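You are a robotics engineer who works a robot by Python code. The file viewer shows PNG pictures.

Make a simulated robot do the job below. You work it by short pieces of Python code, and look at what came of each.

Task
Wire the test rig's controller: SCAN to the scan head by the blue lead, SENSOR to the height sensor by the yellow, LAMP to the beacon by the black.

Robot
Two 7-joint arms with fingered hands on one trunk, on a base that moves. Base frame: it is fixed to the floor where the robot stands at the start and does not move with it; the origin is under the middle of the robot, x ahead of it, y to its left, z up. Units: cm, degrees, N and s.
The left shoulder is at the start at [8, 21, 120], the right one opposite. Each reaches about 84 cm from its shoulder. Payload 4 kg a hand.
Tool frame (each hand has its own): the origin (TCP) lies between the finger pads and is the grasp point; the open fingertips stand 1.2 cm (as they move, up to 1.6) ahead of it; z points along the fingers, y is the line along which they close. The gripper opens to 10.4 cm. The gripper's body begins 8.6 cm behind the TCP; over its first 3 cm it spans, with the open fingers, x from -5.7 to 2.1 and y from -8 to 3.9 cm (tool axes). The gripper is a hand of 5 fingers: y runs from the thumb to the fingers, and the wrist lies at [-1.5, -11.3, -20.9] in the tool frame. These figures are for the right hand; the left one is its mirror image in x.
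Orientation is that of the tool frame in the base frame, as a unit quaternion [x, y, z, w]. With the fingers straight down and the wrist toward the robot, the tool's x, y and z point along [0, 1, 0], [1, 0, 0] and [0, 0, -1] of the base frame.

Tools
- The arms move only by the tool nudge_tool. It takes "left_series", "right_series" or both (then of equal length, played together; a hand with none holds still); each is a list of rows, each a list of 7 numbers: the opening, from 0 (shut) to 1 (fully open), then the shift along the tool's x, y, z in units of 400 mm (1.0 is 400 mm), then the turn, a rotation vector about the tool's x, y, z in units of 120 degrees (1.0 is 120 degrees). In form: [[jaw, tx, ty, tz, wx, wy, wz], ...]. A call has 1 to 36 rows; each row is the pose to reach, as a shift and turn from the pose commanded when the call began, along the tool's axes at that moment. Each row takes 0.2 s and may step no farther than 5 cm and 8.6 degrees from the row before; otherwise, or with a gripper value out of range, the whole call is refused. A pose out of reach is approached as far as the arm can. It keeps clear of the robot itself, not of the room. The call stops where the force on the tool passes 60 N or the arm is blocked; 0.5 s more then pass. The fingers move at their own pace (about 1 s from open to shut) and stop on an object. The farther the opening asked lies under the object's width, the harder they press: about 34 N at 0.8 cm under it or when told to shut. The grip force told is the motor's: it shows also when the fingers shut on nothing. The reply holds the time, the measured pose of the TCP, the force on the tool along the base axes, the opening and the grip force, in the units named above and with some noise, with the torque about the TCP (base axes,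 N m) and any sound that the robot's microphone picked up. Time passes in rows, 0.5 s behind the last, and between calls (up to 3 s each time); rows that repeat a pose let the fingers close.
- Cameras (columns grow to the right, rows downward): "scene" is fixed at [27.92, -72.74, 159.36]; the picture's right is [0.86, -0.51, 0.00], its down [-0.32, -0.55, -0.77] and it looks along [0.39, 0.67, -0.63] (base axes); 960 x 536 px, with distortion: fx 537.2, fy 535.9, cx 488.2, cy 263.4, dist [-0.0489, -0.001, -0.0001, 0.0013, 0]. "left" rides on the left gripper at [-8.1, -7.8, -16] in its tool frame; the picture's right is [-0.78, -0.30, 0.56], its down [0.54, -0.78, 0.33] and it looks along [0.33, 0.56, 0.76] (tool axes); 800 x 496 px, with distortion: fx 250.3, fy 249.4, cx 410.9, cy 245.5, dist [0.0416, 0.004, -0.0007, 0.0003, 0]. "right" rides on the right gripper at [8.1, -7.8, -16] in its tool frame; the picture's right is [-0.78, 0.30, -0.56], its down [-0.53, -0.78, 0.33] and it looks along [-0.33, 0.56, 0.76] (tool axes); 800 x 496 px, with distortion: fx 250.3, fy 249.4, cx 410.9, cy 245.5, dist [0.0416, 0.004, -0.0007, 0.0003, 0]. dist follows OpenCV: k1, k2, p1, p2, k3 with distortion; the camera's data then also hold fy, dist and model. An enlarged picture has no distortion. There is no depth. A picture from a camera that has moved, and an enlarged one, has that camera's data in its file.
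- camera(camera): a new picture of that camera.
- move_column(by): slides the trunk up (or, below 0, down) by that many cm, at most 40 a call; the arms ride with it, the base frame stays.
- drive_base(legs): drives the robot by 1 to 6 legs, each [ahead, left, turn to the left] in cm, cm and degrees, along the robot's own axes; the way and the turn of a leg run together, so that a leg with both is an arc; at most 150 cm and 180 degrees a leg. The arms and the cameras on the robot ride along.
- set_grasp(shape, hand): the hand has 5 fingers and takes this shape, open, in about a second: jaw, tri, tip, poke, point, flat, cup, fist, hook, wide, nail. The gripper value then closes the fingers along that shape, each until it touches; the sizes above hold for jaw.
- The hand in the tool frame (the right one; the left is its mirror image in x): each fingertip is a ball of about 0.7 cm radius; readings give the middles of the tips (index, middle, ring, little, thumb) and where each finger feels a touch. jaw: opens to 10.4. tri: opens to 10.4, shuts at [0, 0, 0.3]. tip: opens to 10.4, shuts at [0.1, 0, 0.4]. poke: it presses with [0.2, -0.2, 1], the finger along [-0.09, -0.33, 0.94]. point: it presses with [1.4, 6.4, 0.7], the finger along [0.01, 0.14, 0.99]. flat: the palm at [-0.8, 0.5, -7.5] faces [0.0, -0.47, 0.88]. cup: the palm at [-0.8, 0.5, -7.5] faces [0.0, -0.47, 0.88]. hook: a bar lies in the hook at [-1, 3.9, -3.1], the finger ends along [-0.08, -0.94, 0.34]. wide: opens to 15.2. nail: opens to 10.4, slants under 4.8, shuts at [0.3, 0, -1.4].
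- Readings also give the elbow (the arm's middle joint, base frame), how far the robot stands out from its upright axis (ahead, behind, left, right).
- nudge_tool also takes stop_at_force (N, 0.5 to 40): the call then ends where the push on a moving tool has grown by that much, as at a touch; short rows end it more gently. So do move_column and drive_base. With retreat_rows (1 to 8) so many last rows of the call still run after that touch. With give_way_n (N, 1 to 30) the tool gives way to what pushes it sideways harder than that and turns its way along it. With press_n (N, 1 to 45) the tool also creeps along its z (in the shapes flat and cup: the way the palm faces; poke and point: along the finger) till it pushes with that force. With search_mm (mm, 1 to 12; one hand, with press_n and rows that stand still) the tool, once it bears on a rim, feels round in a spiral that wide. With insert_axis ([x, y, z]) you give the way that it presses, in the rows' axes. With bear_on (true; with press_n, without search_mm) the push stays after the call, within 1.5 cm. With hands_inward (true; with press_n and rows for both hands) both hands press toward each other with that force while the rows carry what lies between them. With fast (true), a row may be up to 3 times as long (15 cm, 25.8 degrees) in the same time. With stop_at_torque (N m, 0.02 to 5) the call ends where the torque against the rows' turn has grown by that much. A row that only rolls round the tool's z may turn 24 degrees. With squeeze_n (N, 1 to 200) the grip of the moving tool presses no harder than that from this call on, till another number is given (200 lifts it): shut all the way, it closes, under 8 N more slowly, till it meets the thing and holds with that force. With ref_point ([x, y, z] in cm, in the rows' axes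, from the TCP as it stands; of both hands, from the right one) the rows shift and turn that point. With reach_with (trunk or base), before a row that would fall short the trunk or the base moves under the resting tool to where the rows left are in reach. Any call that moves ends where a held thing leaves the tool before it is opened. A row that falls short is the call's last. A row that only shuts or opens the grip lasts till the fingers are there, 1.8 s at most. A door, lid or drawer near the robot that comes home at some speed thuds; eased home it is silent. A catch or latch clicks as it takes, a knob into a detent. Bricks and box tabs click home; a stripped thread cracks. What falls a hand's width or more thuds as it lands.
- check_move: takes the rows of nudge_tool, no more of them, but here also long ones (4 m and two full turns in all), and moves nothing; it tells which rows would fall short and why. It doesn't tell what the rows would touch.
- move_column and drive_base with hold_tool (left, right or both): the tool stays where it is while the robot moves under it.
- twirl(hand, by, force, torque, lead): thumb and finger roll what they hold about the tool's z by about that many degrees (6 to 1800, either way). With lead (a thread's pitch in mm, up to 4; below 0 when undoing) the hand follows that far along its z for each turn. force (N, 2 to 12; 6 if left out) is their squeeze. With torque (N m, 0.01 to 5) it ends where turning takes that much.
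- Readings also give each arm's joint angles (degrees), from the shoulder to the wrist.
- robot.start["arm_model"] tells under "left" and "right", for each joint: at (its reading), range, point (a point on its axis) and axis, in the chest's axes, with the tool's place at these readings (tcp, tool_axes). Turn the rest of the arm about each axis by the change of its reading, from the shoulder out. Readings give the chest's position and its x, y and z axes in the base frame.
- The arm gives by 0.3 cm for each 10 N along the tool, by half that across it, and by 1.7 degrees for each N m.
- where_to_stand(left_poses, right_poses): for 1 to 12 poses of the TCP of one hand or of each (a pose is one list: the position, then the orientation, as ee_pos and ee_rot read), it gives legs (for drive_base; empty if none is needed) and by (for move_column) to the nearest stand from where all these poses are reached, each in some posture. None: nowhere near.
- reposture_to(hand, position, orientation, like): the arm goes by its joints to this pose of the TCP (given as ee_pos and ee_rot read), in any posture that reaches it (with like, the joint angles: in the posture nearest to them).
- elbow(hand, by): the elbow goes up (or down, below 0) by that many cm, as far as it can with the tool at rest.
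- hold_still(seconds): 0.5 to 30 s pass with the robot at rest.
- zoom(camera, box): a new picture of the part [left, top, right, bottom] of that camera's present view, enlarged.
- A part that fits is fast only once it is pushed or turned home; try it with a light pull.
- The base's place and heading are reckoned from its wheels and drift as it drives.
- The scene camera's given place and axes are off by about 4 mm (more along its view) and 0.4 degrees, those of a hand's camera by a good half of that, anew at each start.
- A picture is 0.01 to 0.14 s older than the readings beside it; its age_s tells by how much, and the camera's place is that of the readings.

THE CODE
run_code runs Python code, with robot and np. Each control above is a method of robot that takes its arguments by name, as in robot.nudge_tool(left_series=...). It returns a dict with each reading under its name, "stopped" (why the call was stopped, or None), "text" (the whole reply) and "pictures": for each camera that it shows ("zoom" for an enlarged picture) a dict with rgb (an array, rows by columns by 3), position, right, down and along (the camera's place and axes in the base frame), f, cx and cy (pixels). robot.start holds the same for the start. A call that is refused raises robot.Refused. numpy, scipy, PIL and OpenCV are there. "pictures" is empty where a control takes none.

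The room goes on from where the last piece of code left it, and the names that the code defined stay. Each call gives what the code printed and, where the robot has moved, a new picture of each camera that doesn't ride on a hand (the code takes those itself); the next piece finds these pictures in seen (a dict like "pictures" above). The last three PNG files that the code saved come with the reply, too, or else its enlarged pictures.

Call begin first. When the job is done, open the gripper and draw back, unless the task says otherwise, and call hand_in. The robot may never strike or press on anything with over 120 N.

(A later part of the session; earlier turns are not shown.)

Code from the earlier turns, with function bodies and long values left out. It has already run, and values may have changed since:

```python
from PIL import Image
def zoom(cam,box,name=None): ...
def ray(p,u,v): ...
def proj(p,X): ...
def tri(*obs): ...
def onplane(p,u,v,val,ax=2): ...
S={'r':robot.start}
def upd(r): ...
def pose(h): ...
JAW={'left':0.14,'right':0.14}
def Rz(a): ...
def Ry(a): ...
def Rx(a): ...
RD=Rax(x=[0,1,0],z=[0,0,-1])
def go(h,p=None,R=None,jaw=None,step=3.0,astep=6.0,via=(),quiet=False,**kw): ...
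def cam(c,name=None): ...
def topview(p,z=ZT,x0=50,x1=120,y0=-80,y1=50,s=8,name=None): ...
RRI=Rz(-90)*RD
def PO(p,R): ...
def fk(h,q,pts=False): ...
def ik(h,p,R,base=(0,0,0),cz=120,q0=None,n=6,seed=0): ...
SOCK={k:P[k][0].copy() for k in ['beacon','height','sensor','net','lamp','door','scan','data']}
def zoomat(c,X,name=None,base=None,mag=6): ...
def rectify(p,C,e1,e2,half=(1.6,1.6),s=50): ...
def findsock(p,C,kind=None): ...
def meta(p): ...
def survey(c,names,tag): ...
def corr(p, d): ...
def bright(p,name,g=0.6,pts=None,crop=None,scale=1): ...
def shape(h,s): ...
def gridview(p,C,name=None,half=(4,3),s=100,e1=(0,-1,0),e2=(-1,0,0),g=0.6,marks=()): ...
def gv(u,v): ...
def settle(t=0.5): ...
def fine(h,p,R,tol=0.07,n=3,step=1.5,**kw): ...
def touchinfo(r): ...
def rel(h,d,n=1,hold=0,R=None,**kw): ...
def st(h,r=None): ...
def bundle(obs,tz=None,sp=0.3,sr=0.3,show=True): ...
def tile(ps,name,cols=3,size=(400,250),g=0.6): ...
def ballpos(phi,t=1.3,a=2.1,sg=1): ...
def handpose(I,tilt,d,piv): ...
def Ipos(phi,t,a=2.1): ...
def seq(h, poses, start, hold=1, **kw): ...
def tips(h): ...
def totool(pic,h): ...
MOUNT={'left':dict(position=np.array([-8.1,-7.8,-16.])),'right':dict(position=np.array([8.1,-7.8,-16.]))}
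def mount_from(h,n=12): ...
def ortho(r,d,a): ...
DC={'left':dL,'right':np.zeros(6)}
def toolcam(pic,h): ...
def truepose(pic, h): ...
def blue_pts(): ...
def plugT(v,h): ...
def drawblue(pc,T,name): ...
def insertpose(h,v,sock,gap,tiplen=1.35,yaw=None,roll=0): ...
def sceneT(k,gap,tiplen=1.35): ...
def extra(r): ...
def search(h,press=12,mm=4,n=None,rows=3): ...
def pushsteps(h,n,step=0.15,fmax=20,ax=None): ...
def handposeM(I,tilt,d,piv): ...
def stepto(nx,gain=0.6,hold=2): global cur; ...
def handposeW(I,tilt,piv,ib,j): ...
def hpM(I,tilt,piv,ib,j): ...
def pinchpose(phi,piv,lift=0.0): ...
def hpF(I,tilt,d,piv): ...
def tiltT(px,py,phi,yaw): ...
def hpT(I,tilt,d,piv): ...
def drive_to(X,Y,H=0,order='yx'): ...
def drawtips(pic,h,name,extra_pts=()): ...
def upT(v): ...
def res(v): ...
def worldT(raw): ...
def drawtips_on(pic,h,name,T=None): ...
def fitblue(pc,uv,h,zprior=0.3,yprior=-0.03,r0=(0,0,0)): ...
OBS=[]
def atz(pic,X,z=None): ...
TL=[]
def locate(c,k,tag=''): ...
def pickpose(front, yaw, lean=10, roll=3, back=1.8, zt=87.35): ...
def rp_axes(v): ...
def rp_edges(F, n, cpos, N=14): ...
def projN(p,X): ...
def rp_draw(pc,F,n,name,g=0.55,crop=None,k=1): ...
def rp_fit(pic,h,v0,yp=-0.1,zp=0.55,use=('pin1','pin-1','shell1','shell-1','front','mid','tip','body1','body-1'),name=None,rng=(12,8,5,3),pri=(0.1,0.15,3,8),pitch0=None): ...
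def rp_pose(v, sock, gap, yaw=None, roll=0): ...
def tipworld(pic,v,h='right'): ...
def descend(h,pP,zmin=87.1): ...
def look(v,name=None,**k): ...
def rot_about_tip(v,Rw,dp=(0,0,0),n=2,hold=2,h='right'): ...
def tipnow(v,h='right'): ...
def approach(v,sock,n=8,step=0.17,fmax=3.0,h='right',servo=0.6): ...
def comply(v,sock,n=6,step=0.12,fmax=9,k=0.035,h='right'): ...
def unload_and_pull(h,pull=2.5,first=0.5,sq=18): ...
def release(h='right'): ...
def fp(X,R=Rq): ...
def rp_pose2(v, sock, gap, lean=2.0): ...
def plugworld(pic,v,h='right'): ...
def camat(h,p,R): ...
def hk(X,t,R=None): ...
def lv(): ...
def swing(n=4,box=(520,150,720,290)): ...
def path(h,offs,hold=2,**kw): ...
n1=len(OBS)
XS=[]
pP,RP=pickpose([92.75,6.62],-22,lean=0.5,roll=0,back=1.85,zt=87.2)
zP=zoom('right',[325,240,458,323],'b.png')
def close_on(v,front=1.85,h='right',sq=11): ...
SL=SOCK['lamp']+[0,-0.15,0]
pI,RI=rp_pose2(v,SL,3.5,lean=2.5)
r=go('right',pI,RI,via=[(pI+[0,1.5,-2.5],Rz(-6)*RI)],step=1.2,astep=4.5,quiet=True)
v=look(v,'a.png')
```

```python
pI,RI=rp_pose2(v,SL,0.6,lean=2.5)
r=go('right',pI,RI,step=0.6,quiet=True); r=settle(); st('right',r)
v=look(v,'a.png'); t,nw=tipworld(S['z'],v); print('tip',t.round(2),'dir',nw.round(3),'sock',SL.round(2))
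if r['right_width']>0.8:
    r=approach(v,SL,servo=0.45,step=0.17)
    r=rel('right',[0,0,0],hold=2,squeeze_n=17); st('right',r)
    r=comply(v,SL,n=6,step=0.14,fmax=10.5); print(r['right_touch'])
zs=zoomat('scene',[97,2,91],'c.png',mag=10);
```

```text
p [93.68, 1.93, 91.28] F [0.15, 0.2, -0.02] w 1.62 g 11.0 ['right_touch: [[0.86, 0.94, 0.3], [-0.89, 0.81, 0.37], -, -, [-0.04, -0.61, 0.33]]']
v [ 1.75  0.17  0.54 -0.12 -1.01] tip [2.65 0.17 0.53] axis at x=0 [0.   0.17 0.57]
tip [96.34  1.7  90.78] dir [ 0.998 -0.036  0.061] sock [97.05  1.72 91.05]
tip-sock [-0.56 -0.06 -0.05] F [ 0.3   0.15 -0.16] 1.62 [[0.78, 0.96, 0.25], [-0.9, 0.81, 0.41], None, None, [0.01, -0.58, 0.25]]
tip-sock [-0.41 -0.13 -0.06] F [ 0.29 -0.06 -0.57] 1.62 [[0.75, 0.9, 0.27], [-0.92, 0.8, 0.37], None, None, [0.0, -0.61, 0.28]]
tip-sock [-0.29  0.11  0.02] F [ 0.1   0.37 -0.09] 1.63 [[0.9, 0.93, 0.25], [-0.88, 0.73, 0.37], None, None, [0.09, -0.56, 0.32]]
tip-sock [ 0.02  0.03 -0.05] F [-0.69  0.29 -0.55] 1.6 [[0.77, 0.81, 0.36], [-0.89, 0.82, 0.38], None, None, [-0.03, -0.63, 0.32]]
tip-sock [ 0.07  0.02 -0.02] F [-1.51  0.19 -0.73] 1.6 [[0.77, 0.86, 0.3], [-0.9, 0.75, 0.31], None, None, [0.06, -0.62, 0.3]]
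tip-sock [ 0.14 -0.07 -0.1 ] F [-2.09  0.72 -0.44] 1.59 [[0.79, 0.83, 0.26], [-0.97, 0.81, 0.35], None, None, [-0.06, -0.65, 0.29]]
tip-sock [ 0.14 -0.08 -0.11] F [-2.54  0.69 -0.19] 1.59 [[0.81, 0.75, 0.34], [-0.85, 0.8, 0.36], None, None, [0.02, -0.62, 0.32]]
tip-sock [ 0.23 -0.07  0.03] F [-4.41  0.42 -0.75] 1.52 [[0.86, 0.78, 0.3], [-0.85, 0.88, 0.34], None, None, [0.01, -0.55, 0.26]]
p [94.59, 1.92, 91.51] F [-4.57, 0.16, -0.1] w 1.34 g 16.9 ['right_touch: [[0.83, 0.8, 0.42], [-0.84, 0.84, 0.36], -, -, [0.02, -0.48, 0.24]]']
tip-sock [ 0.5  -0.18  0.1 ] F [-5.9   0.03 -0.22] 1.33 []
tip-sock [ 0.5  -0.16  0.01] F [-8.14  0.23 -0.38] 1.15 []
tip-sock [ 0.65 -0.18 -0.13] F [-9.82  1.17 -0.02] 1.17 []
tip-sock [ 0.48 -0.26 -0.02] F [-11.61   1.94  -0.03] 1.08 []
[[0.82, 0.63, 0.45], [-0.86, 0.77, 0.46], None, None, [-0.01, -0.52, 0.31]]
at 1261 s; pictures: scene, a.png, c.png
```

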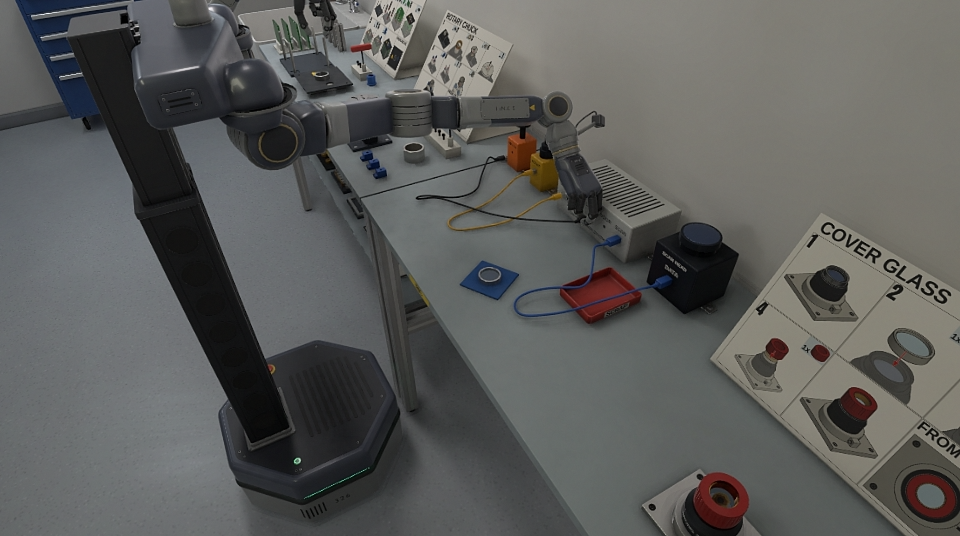

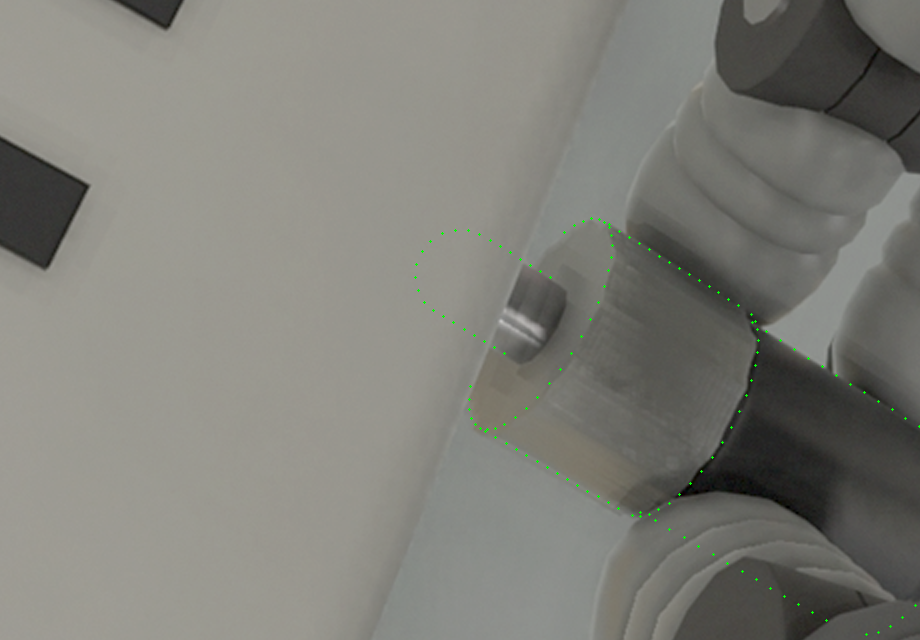

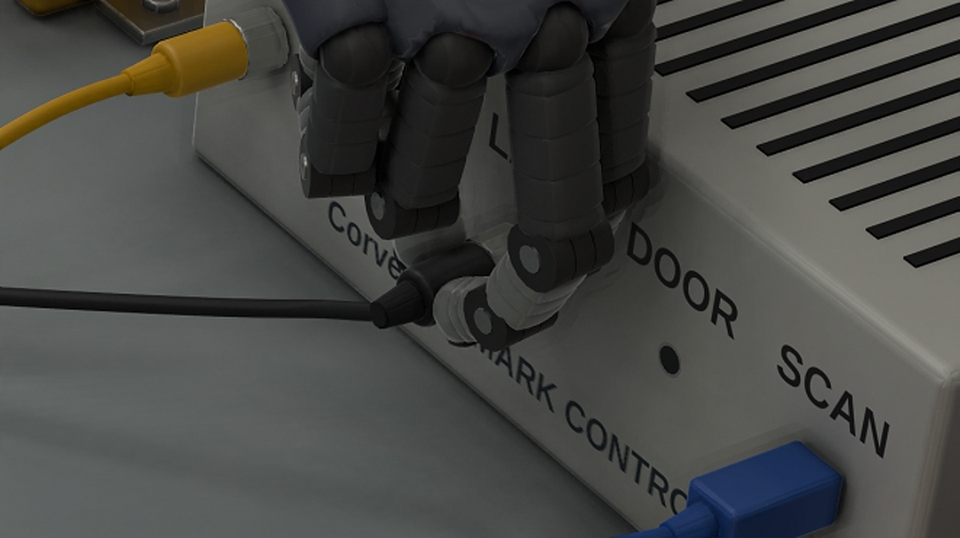

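```python
r=rel('right',[0,0.1,0],n=2,hold=3,R=Ry(-3.5)); st('right',r)
r=comply(v,SL,n=8,step=0.14,fmax=17); print(r['right_touch'],r['right_moment'])
zs=zoomat('scene',[97,2,91],'c.png',mag=10);
```

```text
p [95.07, 1.82, 91.43] F [-12.41, 0.35, 0.5] w 1.08 g 16.9 ['right_touch: [[0.83, 0.75, 0.45], [-0.87, 0.83, 0.38], -, -, [-0.01, -0.57, 0.35]]']
tip-sock [ 0.89 -0.12  0.06] F [-11.08   1.07   1.02] 1.11 ['heard: snap']
[[0.79, 0.81, 0.49], [-0.88, 0.75, 0.37], None, None, [0.12, -0.58, 0.28]] [-0.02, 0.01, 0.02]
at 1263 s; pictures: scene, c.png
```

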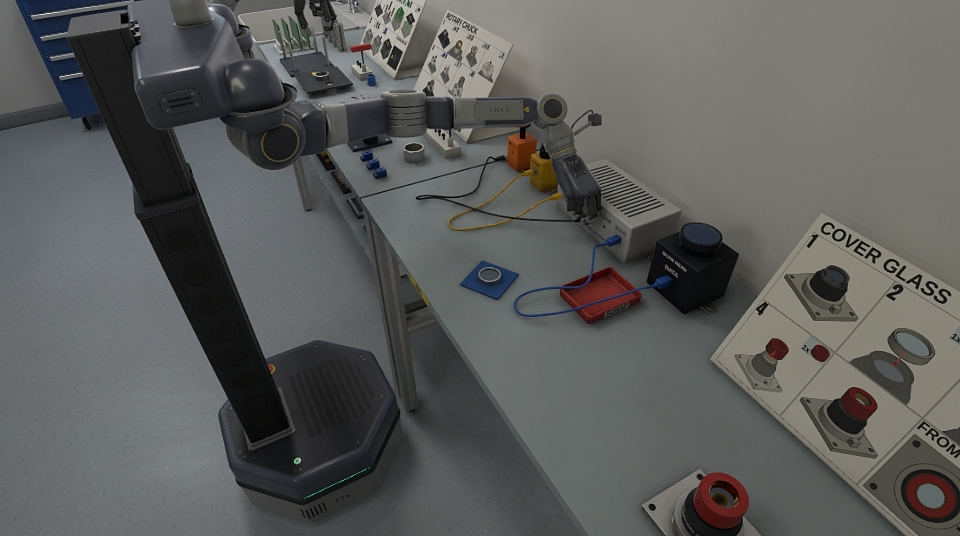

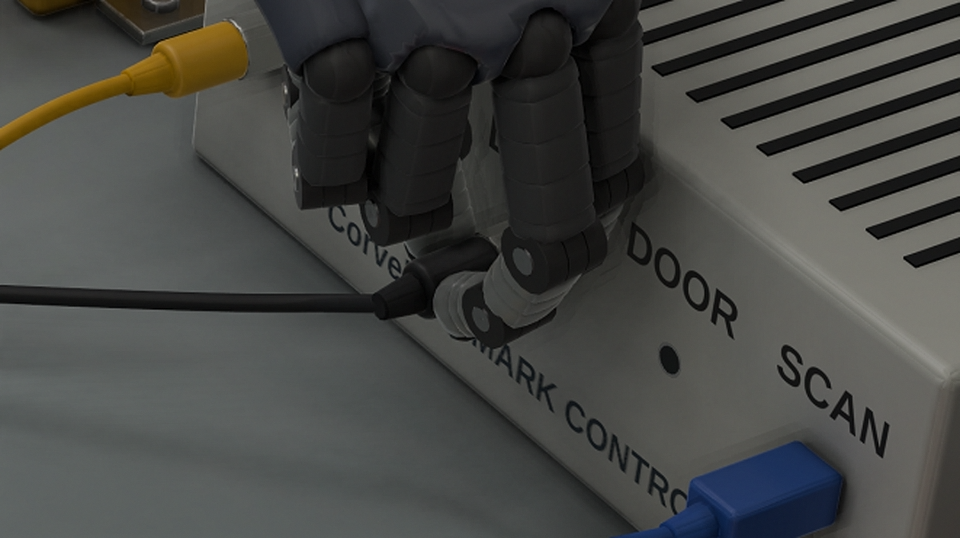

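```python
r=comply(v,SL,n=5,step=0.12,fmax=15); print(r['right_touch'],r['right_moment'])
unload_and_pull('right',sq=17)
release()
r=go('right',[88,-2,97],Ry(-15)*RRI); settle()
pA=cam('right','a.png')
zoomat('right',SL+[-1.5,0,0],'b.png',base=pA,mag=6)
zs=zoomat('scene',[97,41,87],'c.png',mag=7);
```

```text
tip-sock [ 0.88 -0.02  0.01] F [-11.1    0.74   1.22] 1.11 []
tip-sock [ 0.94 -0.    0.12] F [-10.81   0.87   1.1 ] 1.08 []
tip-sock [ 1.06 -0.06  0.19] F [-13.14   1.51   1.4 ] 1.08 []
tip-sock [ 1.17 -0.1   0.34] F [-13.58   1.18   0.92] 1.07 []
tip-sock [ 1.26 -0.    0.36] F [-15.55   0.07   0.1 ] 1.05 []
[[0.71, 0.81, 0.5], [-0.96, 0.77, 0.5], None, None, [0.04, -0.5, 0.47]] [0.02, 0.08, -0.01]
p [95.62, 1.9, 91.66] F [-6.82, -0.77, -0.06] w 1.08 g 17.4 ['right_touch: [[0.64, 0.75, 0.48], [-0.91, 0.79, 0.44], -, -, [0.11, -0.49, 0.44]]']
[95.59, 1.93, 91.67] [-3.61, -2.23, 0.12] []
[95.57, 1.94, 91.69] [-1.91, -1.72, -1.54] []
[95.44, 2.19, 91.72] [-0.6, -2.14, -1.89] []
[95.4, 2.22, 91.73] [0.88, -2.76, -1.34] []
[95.43, 2.12, 91.68] [2.1, -2.24, -0.37] []
[95.42, 2.14, 91.66] [4.44, -2.43, 0.28] []
relaxed [95.43, 2.13, 91.66] [3.58, -2.24, -0.19] []
p [95.25, 2.13, 91.59] F [0.98, -0.75, 0.1] w 2.7 g 0.0 []
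p [94.47, 2.17, 91.51] F [-0.5, -0.1, 0.0] w 2.7 g 0.1 []
p [93.53, 2.36, 95.6] F [-0.7, -0.4, 1.5] w 2.7 g 0.0 []
t=1280.5 stopped=None
 right p=[88.2, -2.12, 97.17] q=[0.992, -0.001, 0.13, 0.001] F=[0.8, -0.1, -0.2] M=[-0.01, 0.0, 0.01] w=2.7 g=0.1
at 1281 s; pictures: scene, a.png, b.png, c.png
```

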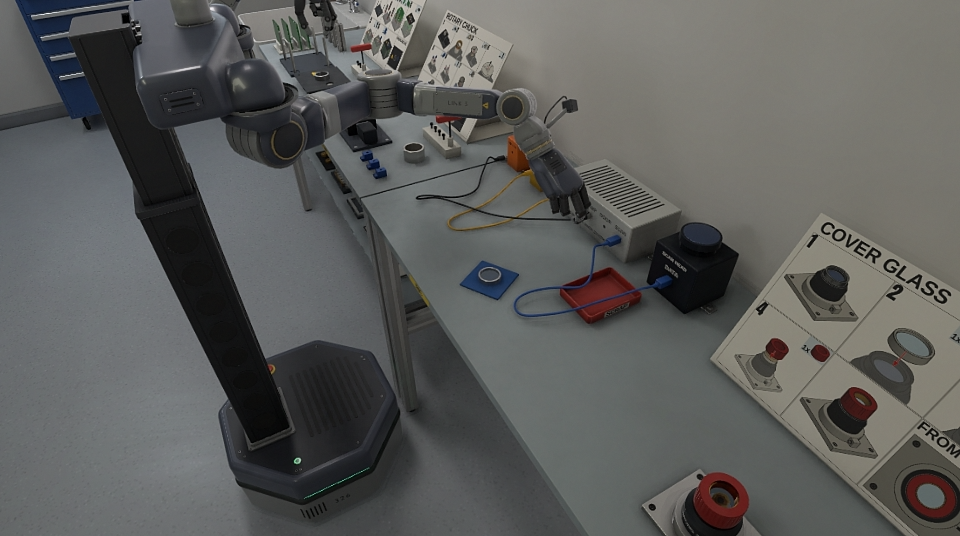

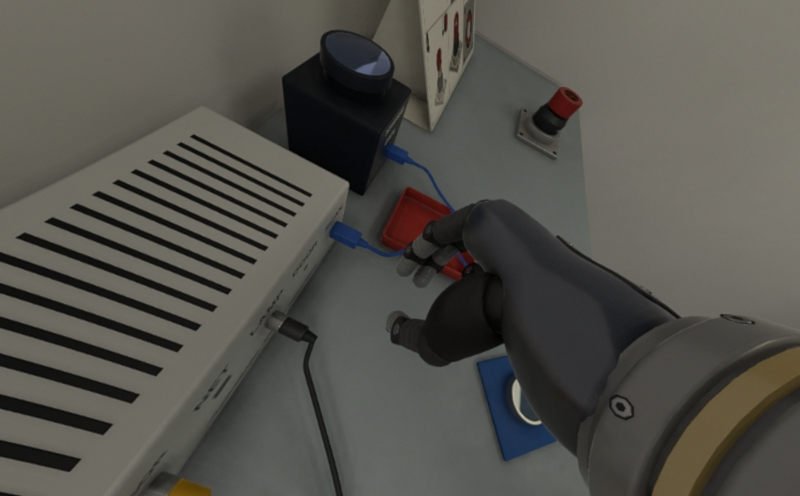

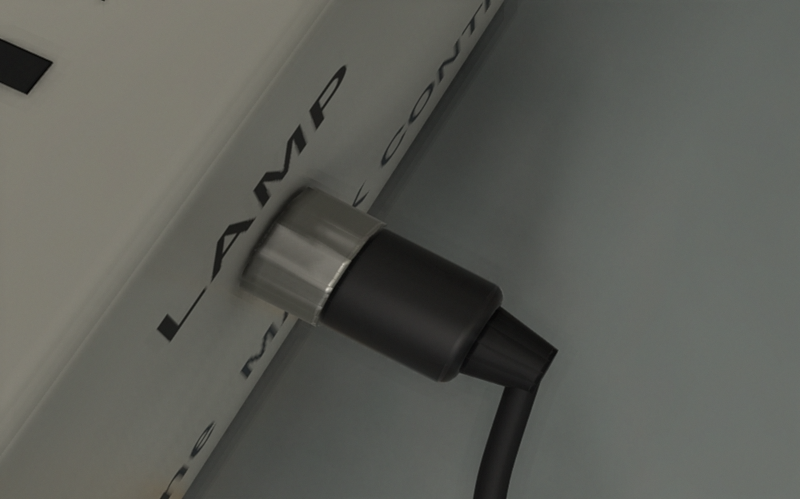

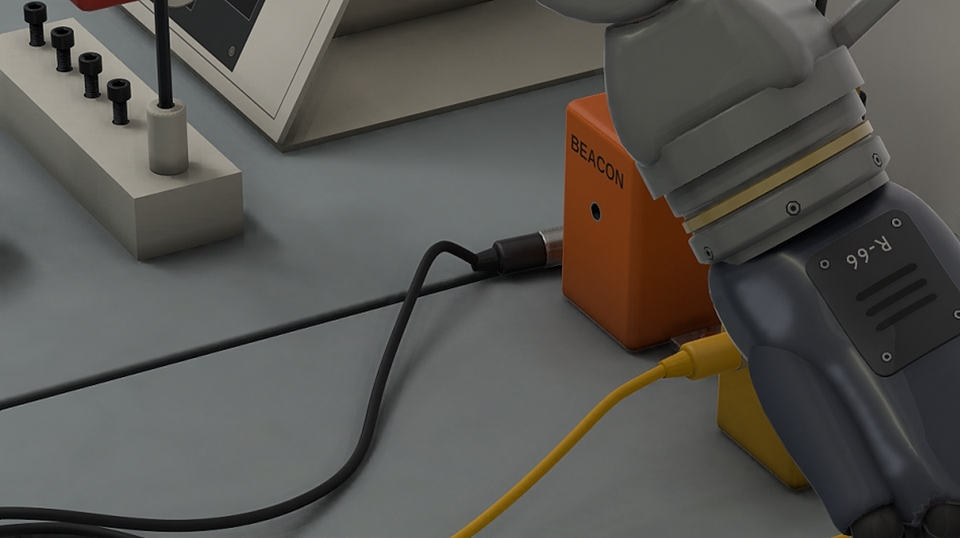

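```python
r=go('right',[80,12,110],RD); print(r['right_joint angles'],r['right_elbow'])
r=upd(robot.drive_base(legs=[[0,17,0]])); print(r['robot x, y, heading'],r['stopped'],r['right_ee_pos'],r['left_ee_pos'])
r=go('right',[82,30,106],Ry(-10)*RD,quiet=True); settle()
pA=cam('right','a.png')
pz=zoomat('right',[96,41,86.7],None,base=pA,mag=3)
gridview(corr(pz,DC['right']),[96,42,86.7],'b.png',half=(9,8),s=55);
sT=zoom('scene',[400,95,560,185],'c.png')
```

```text
t=1284.6 stopped=None
 right p=[79.87, 12.0, 109.84] q=[0.707, 0.707, 0.001, 0.003] F=[1.5, 0.2, -0.9] M=[-0.01, -0.04, 0.02] w=2.7 g=0.0
[-40.9, 103.6, 74.6, 102.8, -73.1, -85.2, -63.9] [57.84, 37.87, 125.44]
[28.91, 55.49, -0.1] None [79.87, 28.71, 109.85] [62.88, 95.81, 116.99]
at 1288 s; pictures: scene, a.png, b.png, c.png
```

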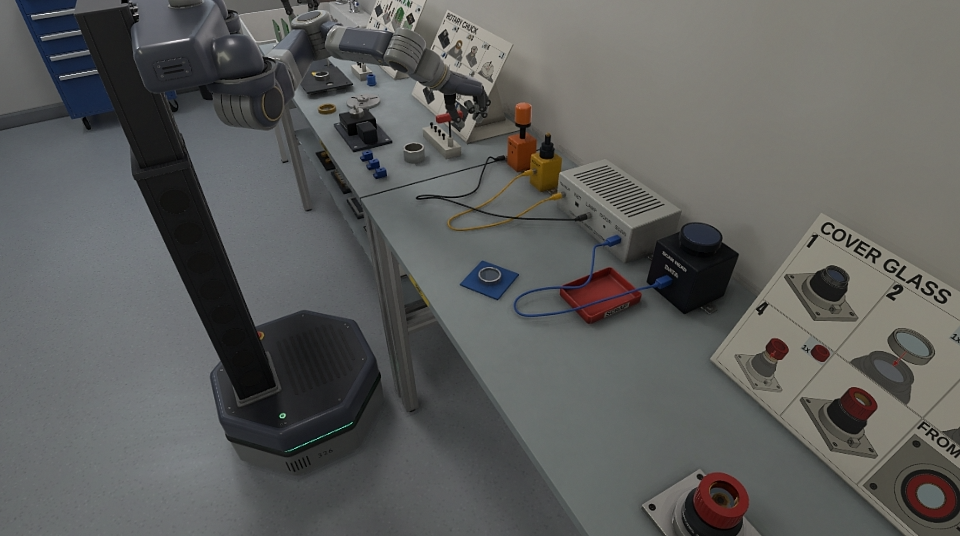

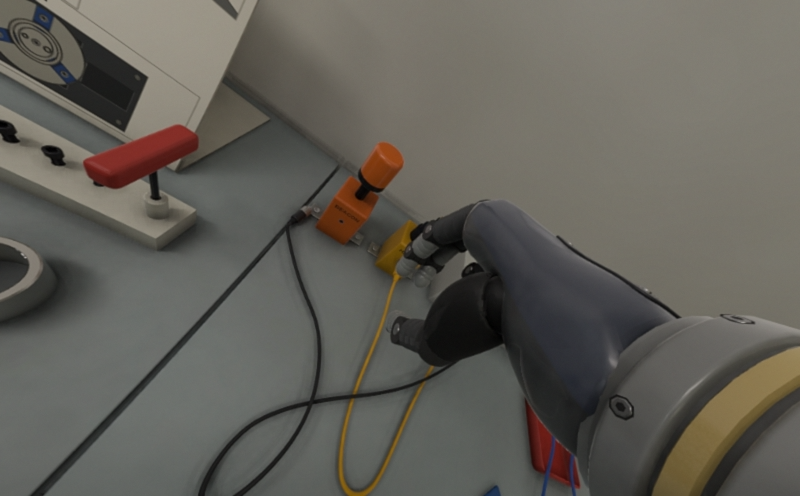

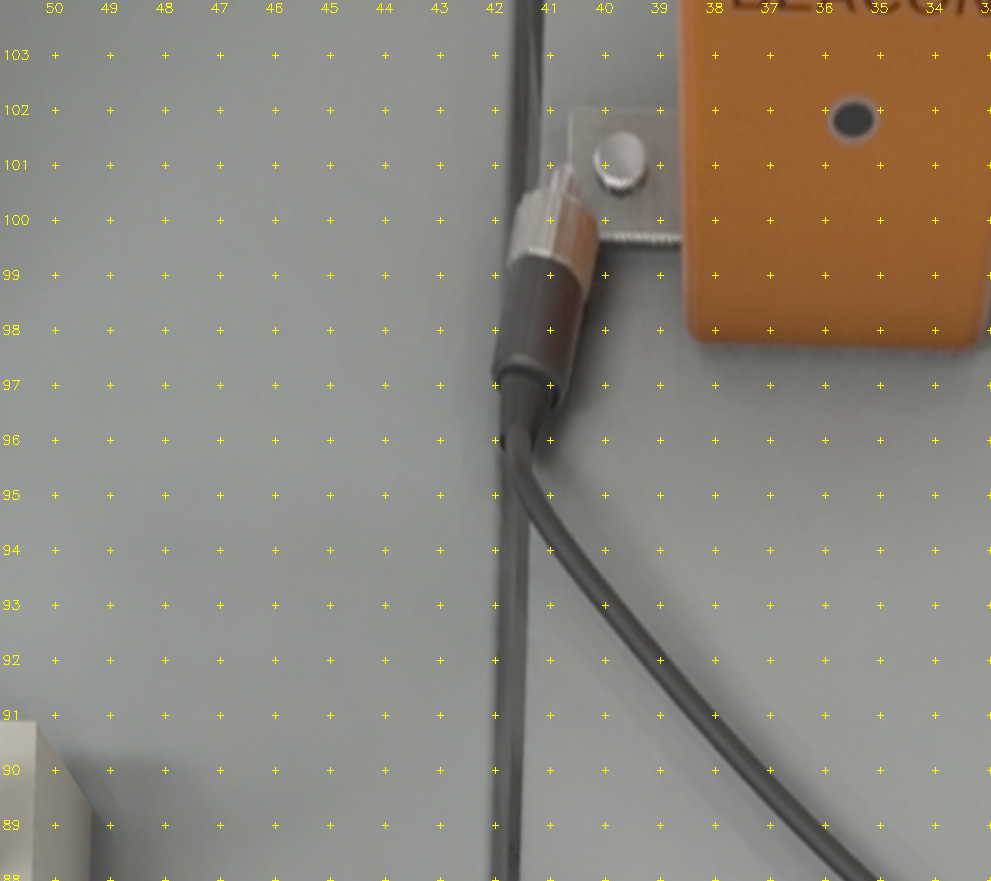

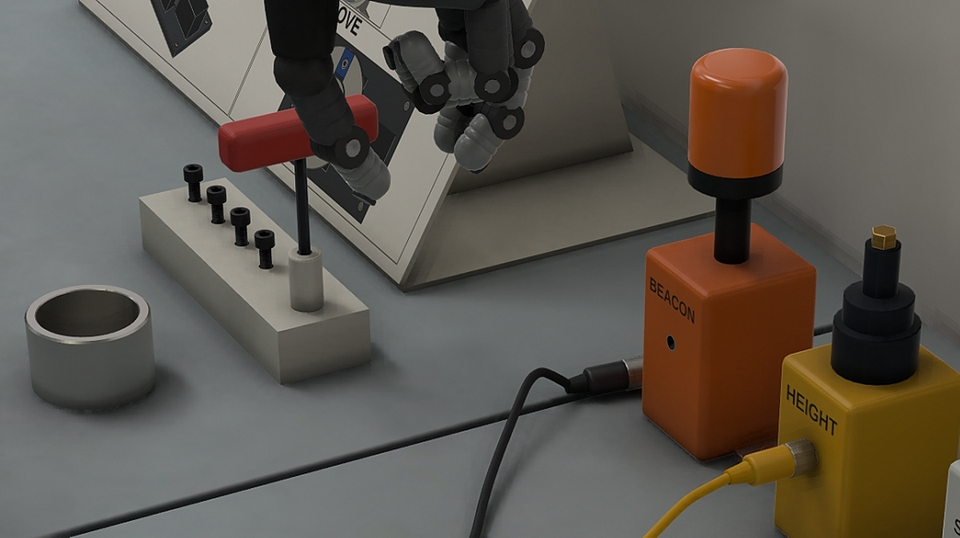

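```python
pc=corr(pA,DC['right'])
Xb=onplane(pc,340.5,221.3,91.07); Xs=onplane(sT,671,343,91.07); print('beacon',np.round(Xb,2),'scene',np.round(Xs,2))
sT2=dict(sT); sT2['position']=np.array(sT['position'])+(np.array(Xb)-np.array(Xs))
print('key near',tri((pc,98,168),(sT2,228,148)),'far',tri((pc,186,138),(sT2,370,118)),'lamp top',tri((pc,390,150),(sT2,741,62)))
print('arch',tri((corr(pz,DC['right']),*proj(corr(pz,DC['right']),[95.3,41.55,86.7])),(sT2,541,373)))
SOCK['beacon']=np.array(Xb)
shape('right','point')
Rq=Rx(14)*Ry(-4)*RD
r=go('right',fp([97.6,41.3,93.5],Rq),Rq,step=1.5,quiet=True,stop_at_force=5); r=settle(); st('right',r)
p,R=pose('right'); print('tip',p+R.apply(r['right_fingertips'][0]),'cam',p+R.apply(MOUNT['right']['position']),r['right_joint angles'],r['right_elbow'])
cam('right','a.png'); pz=zoom('right',[300,190,500,314]); gridview(corr(pz,DC['right']),[97,41,86.7],'b.png',half=(5,5),s=80);
zoom('scene',[400,95,560,185],'c.png');
```

```text
beacon [97.85 35.9  91.07] scene [99.43 36.32 91.07]
key near (array([84.02, 52.1 , 97.4 ]), [0.17, 0.17]) far (array([90.77, 51.38, 97.47]), [0.09, 0.09]) lamp top (array([101.18,  36.12, 103.63]), [0.05, 0.05])
arch (array([94.31, 41.42, 88.01]), [0.07, 0.07])
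[[1.43, 6.57, -0.07], [-0.99, -0.75, -5.58], [-2.48, -1.05, -5.94], [-3.66, -1.1, -6.07], [1.75, 3.27, -2.74]] 0.01
p [91.38, 40.22, 92.81] F [0.49, -0.24, -0.53] w 0.01 g 0.1 []
tip [97.75227116 41.5804949  93.51993936] cam [ 82.49238859  44.44010543 109.71121515] [-41.3, 88.5, 100.9, 83.8, -47.8, -60.5, -53.0] [58.12, 55.18, 117.59]
at 1298 s; pictures: scene, a.png, b.png, c.png
```

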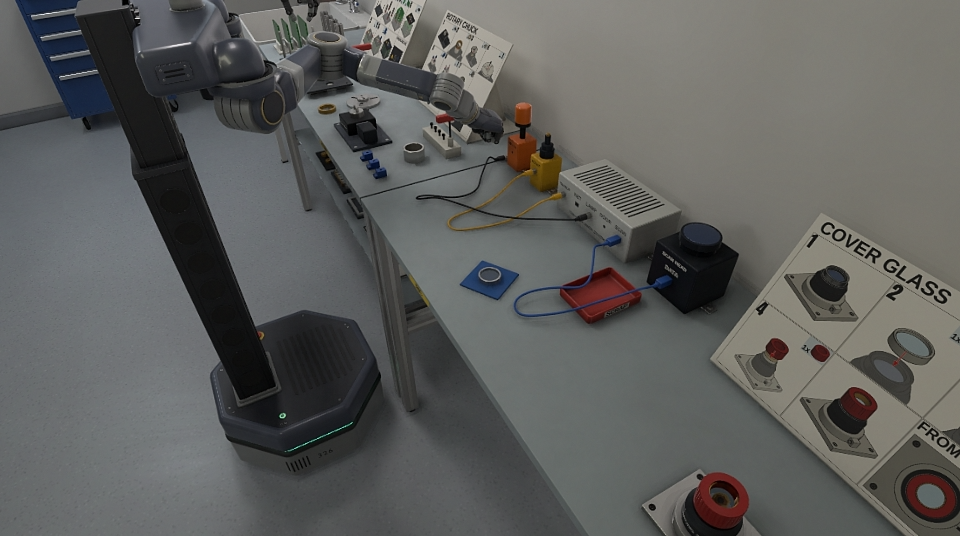

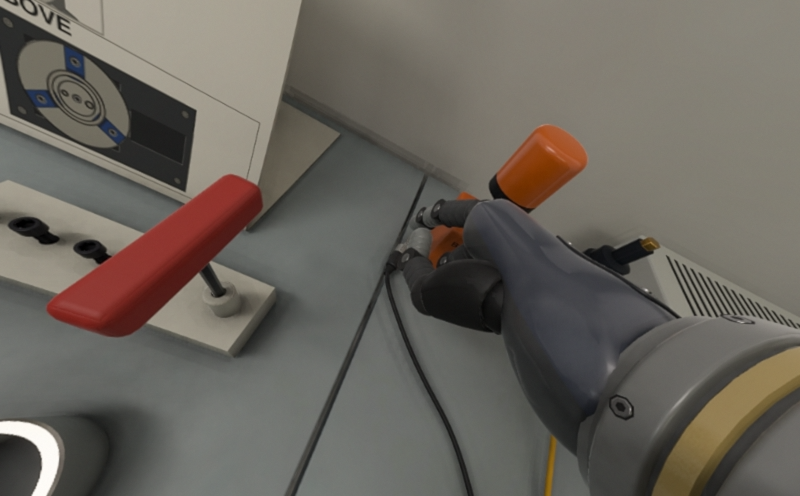

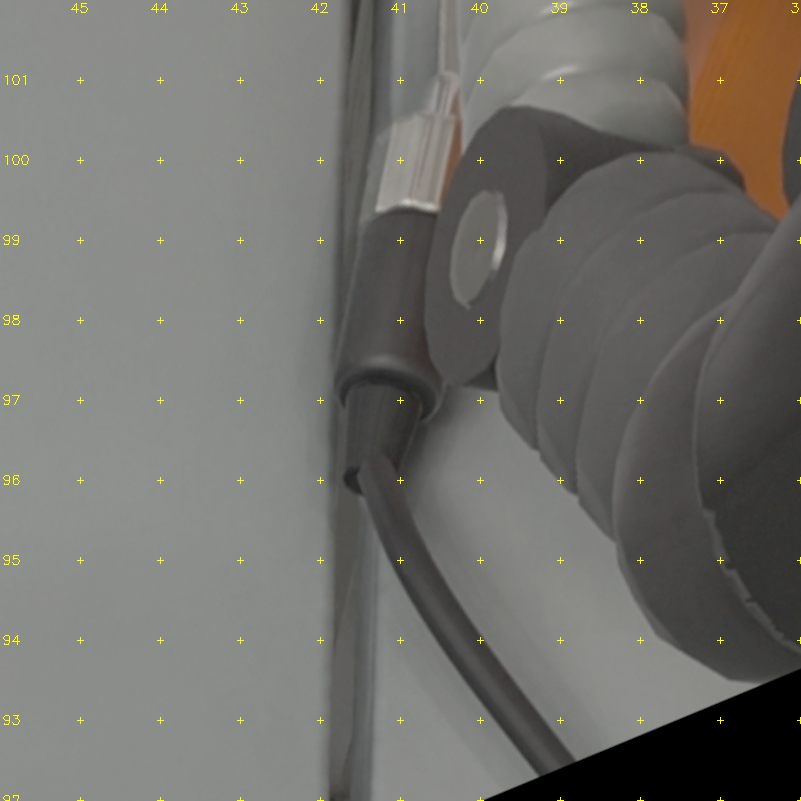

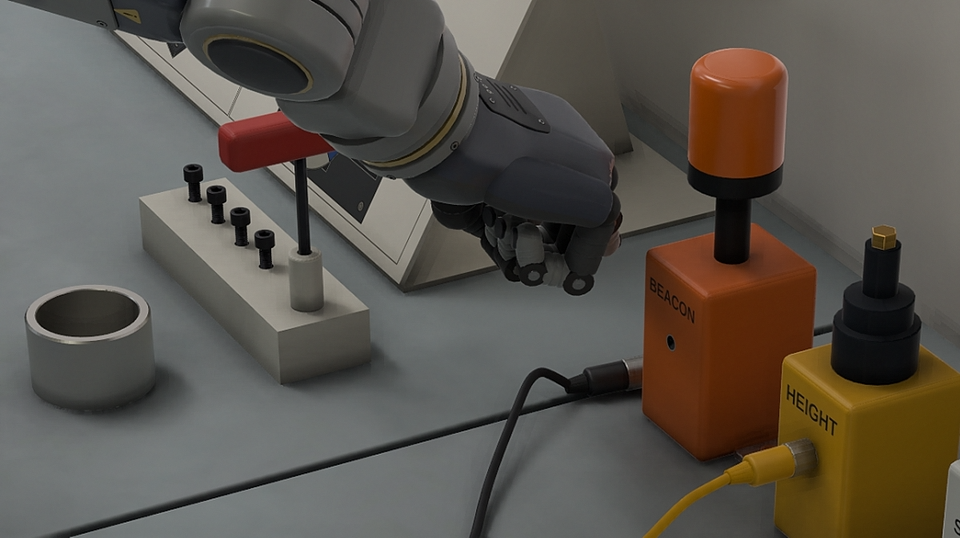

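```python
ft=np.array(S['r']['right_fingertips'][0])
r=go('right',fp([98.2,41.0,89.0],Rq),Rq,step=1.0,quiet=True,stop_at_force=5); r=settle()
def ftip(): p,R=pose('right'); return (p+R.apply(ft)).round(2)
print(ftip())
for i in range(8):
    e=np.array([98.2,41.0,0])-ftip()
    r=rel('right',[e[0]*0.6,e[1]*0.6,-0.17],hold=3); print(ftip(),r['right_mean force'],extra(r))
    if r['right_mean force'][2]>1.5: break
zoom('scene',[430,115,560,188],'a.png')
if r['right_mean force'][2]>1.5 and ftip()[2]>87.9:
    r=rel('right',[-4,0.45,0],n=10,press_n=3); print(ftip(),r['right_wrist_force'],r['stopped'],extra(r))
zoom('right',[300,190,500,314],'b.png'); zoom('scene',[430,115,560,188],'c.png');
```

```text
[98.2  40.78 89.08]
[98.23 41.01 88.96] [0.09, 0.15, -0.31] []
[98.1  40.81 88.71] [0.15, 0.32, 0.27] []
[98.14 41.   88.36] [0.09, 0.11, 0.23] []
[98.2  41.1  88.22] [0.1, -0.26, 0.05] []
[98.24 41.13 88.12] [0.05, 0.02, -0.15] []
[98.23 41.06 88.13] [0.1, -0.12, 0.03] []
[98.27 41.07 88.08] [-0.15, -0.13, 0.27] []
[98.13 40.92 87.84] [-0.46, 0.12, 3.1] []
at 1309 s; pictures: scene, a.png, b.png, c.png
```

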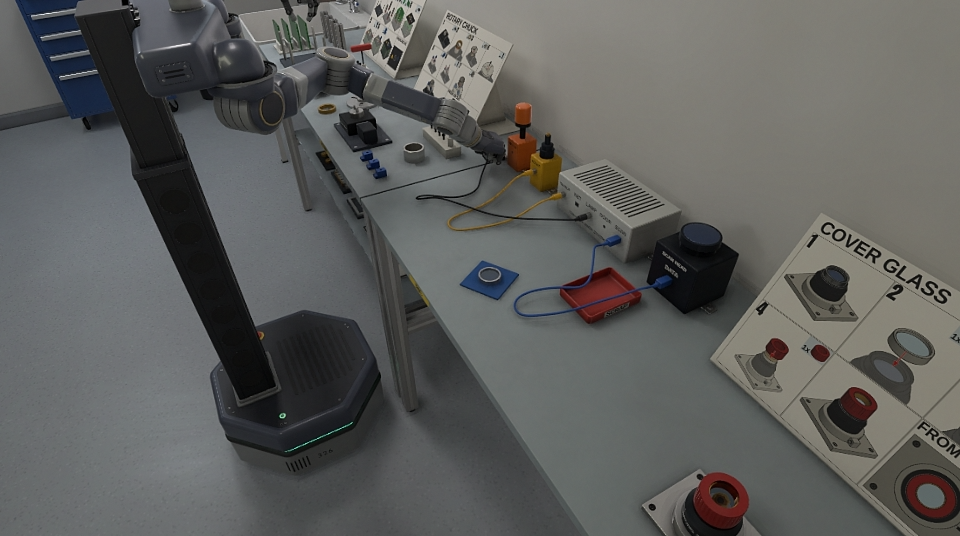

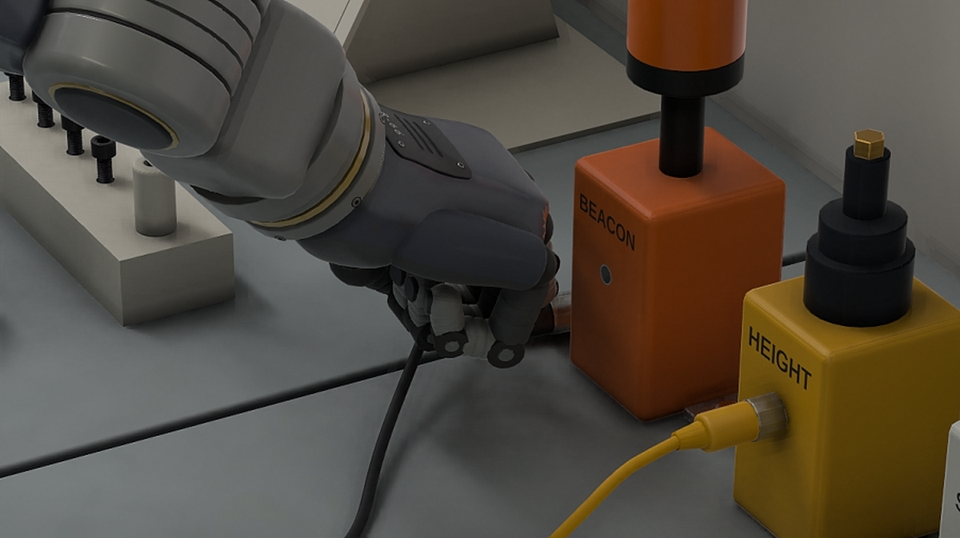

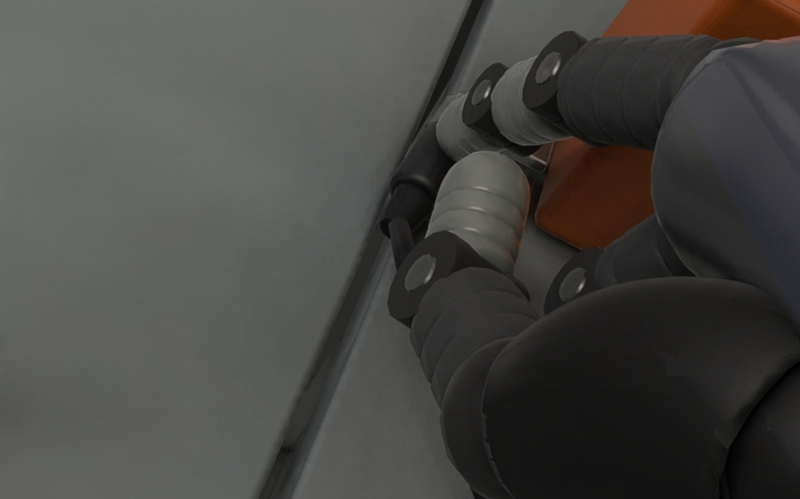

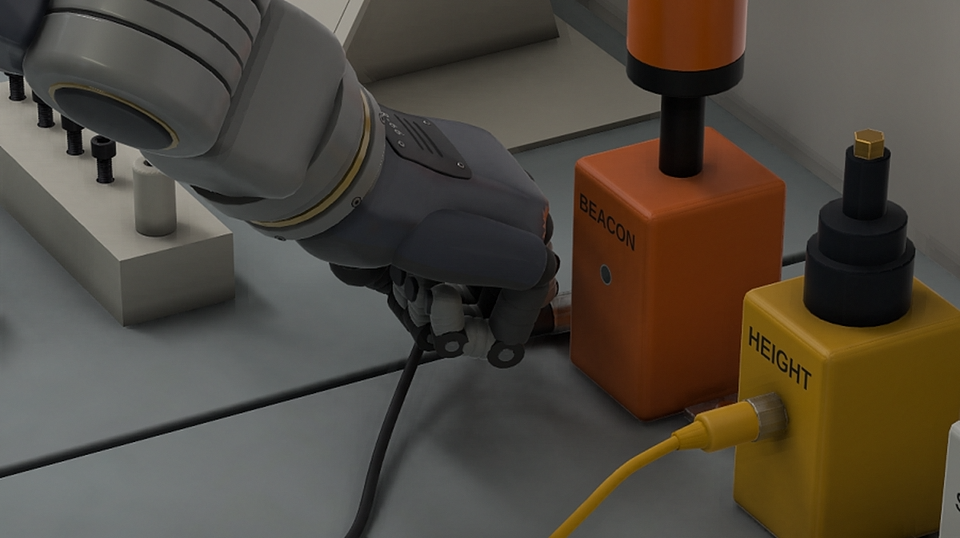

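```python
print(S['r']['right_fingertips'][0])
r=rel('right',[-4,0.3,0],n=10,press_n=3); print(ftip(),r['right_wrist_force'],r['stopped'],extra(r))
zoom('right',[300,190,500,314],'b.png'); zoom('scene',[430,115,560,188],'c.png');
```

```text
[1.5, 6.38, 0.08]
[94.19 41.42 87.08] [0.2, 0.6, 0.1] None []
at 1312 s; pictures: scene, b.png, c.png
```

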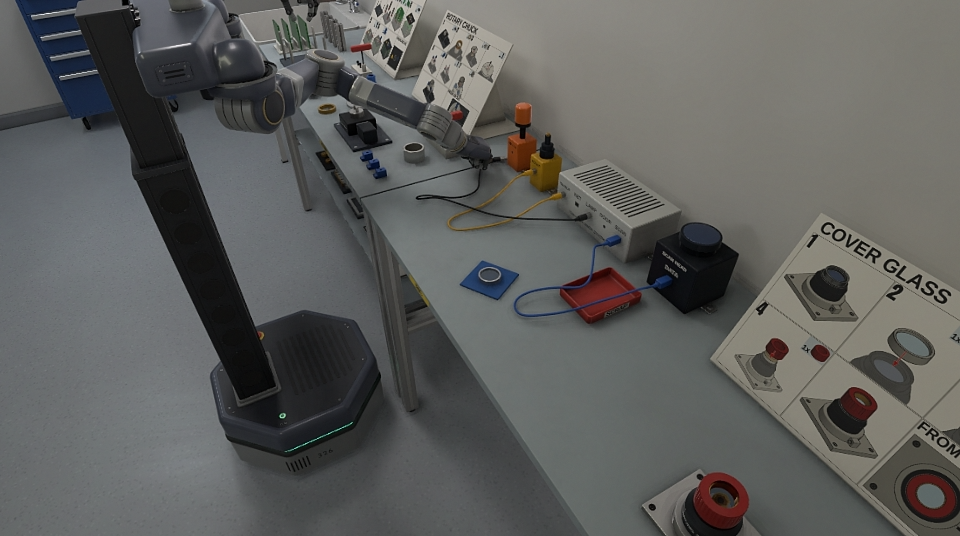

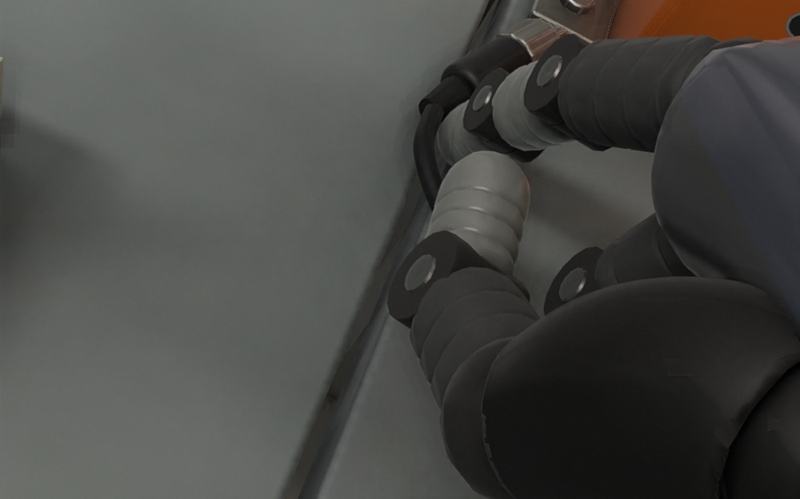

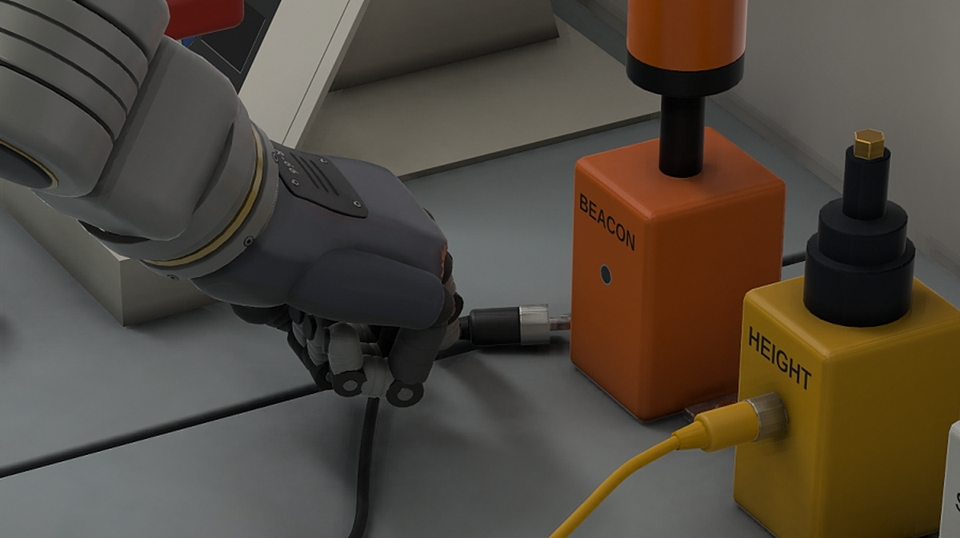

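```python
r=rel('right',[-5,0,0],n=10,stop_at_force=5); print(ftip(),r['right_wrist_force'],r['stopped'],extra(r))
zoom('right',[300,190,500,314],'b.png'); zoom('scene',[430,115,560,188],'c.png');
```

```text
[89.14 41.45 87.33] [-0.6, -0.3, 0.0] None []
at 1314 s; pictures: scene, b.png, c.png
```

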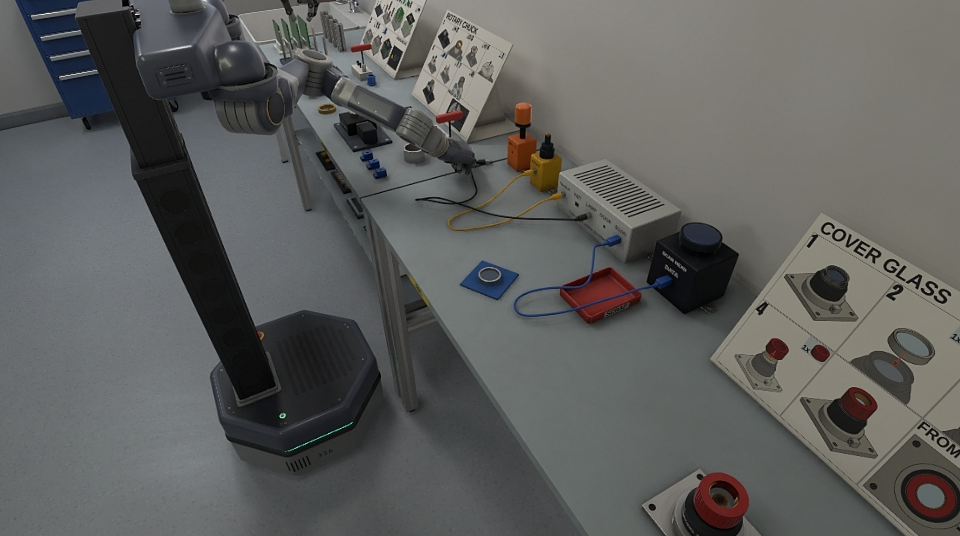

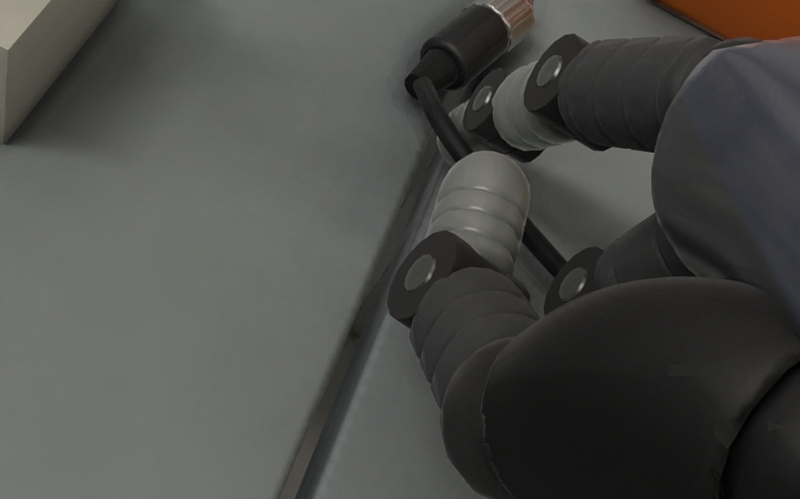

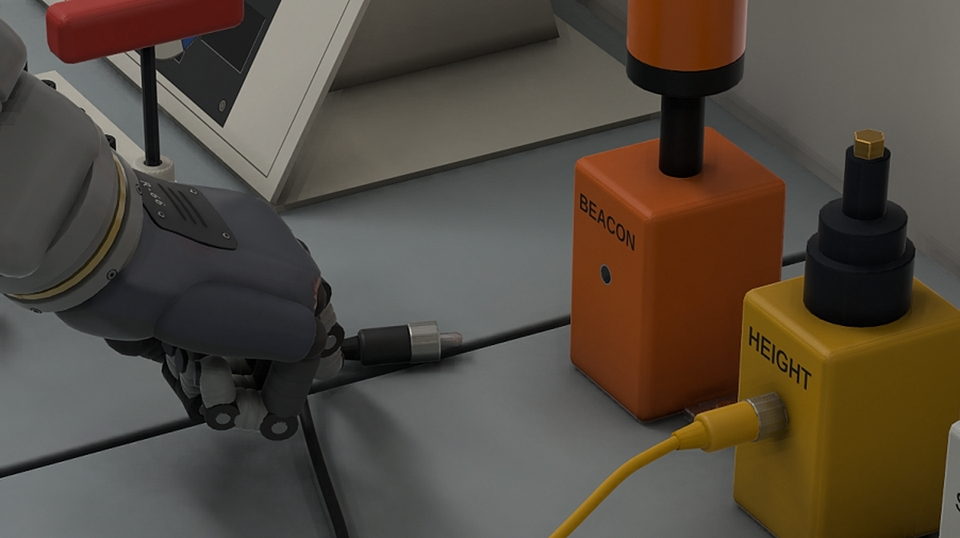

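```python
r=rel('right',[-3.5,-3,0],n=10,stop_at_force=5); print(ftip(),r['right_wrist_force'],r['stopped'],extra(r))
zoom('scene',[430,125,560,198],'a.png')
r=rel('right',[0.8,-0.3,0.6],n=3); r=rel('right',[0.5,0,3],n=5,hold=2)
zoom('scene',[430,125,560,198],'b.png')
r=rel('right',[0,-3,8],n=6,hold=2)
zoom('scene',[400,115,600,228],'c.png');
```

```text
[85.8  38.34 87.24] [0.2, 0.0, -0.3] None []
at 1321 s; pictures: scene, a.png, b.png, c.png
```

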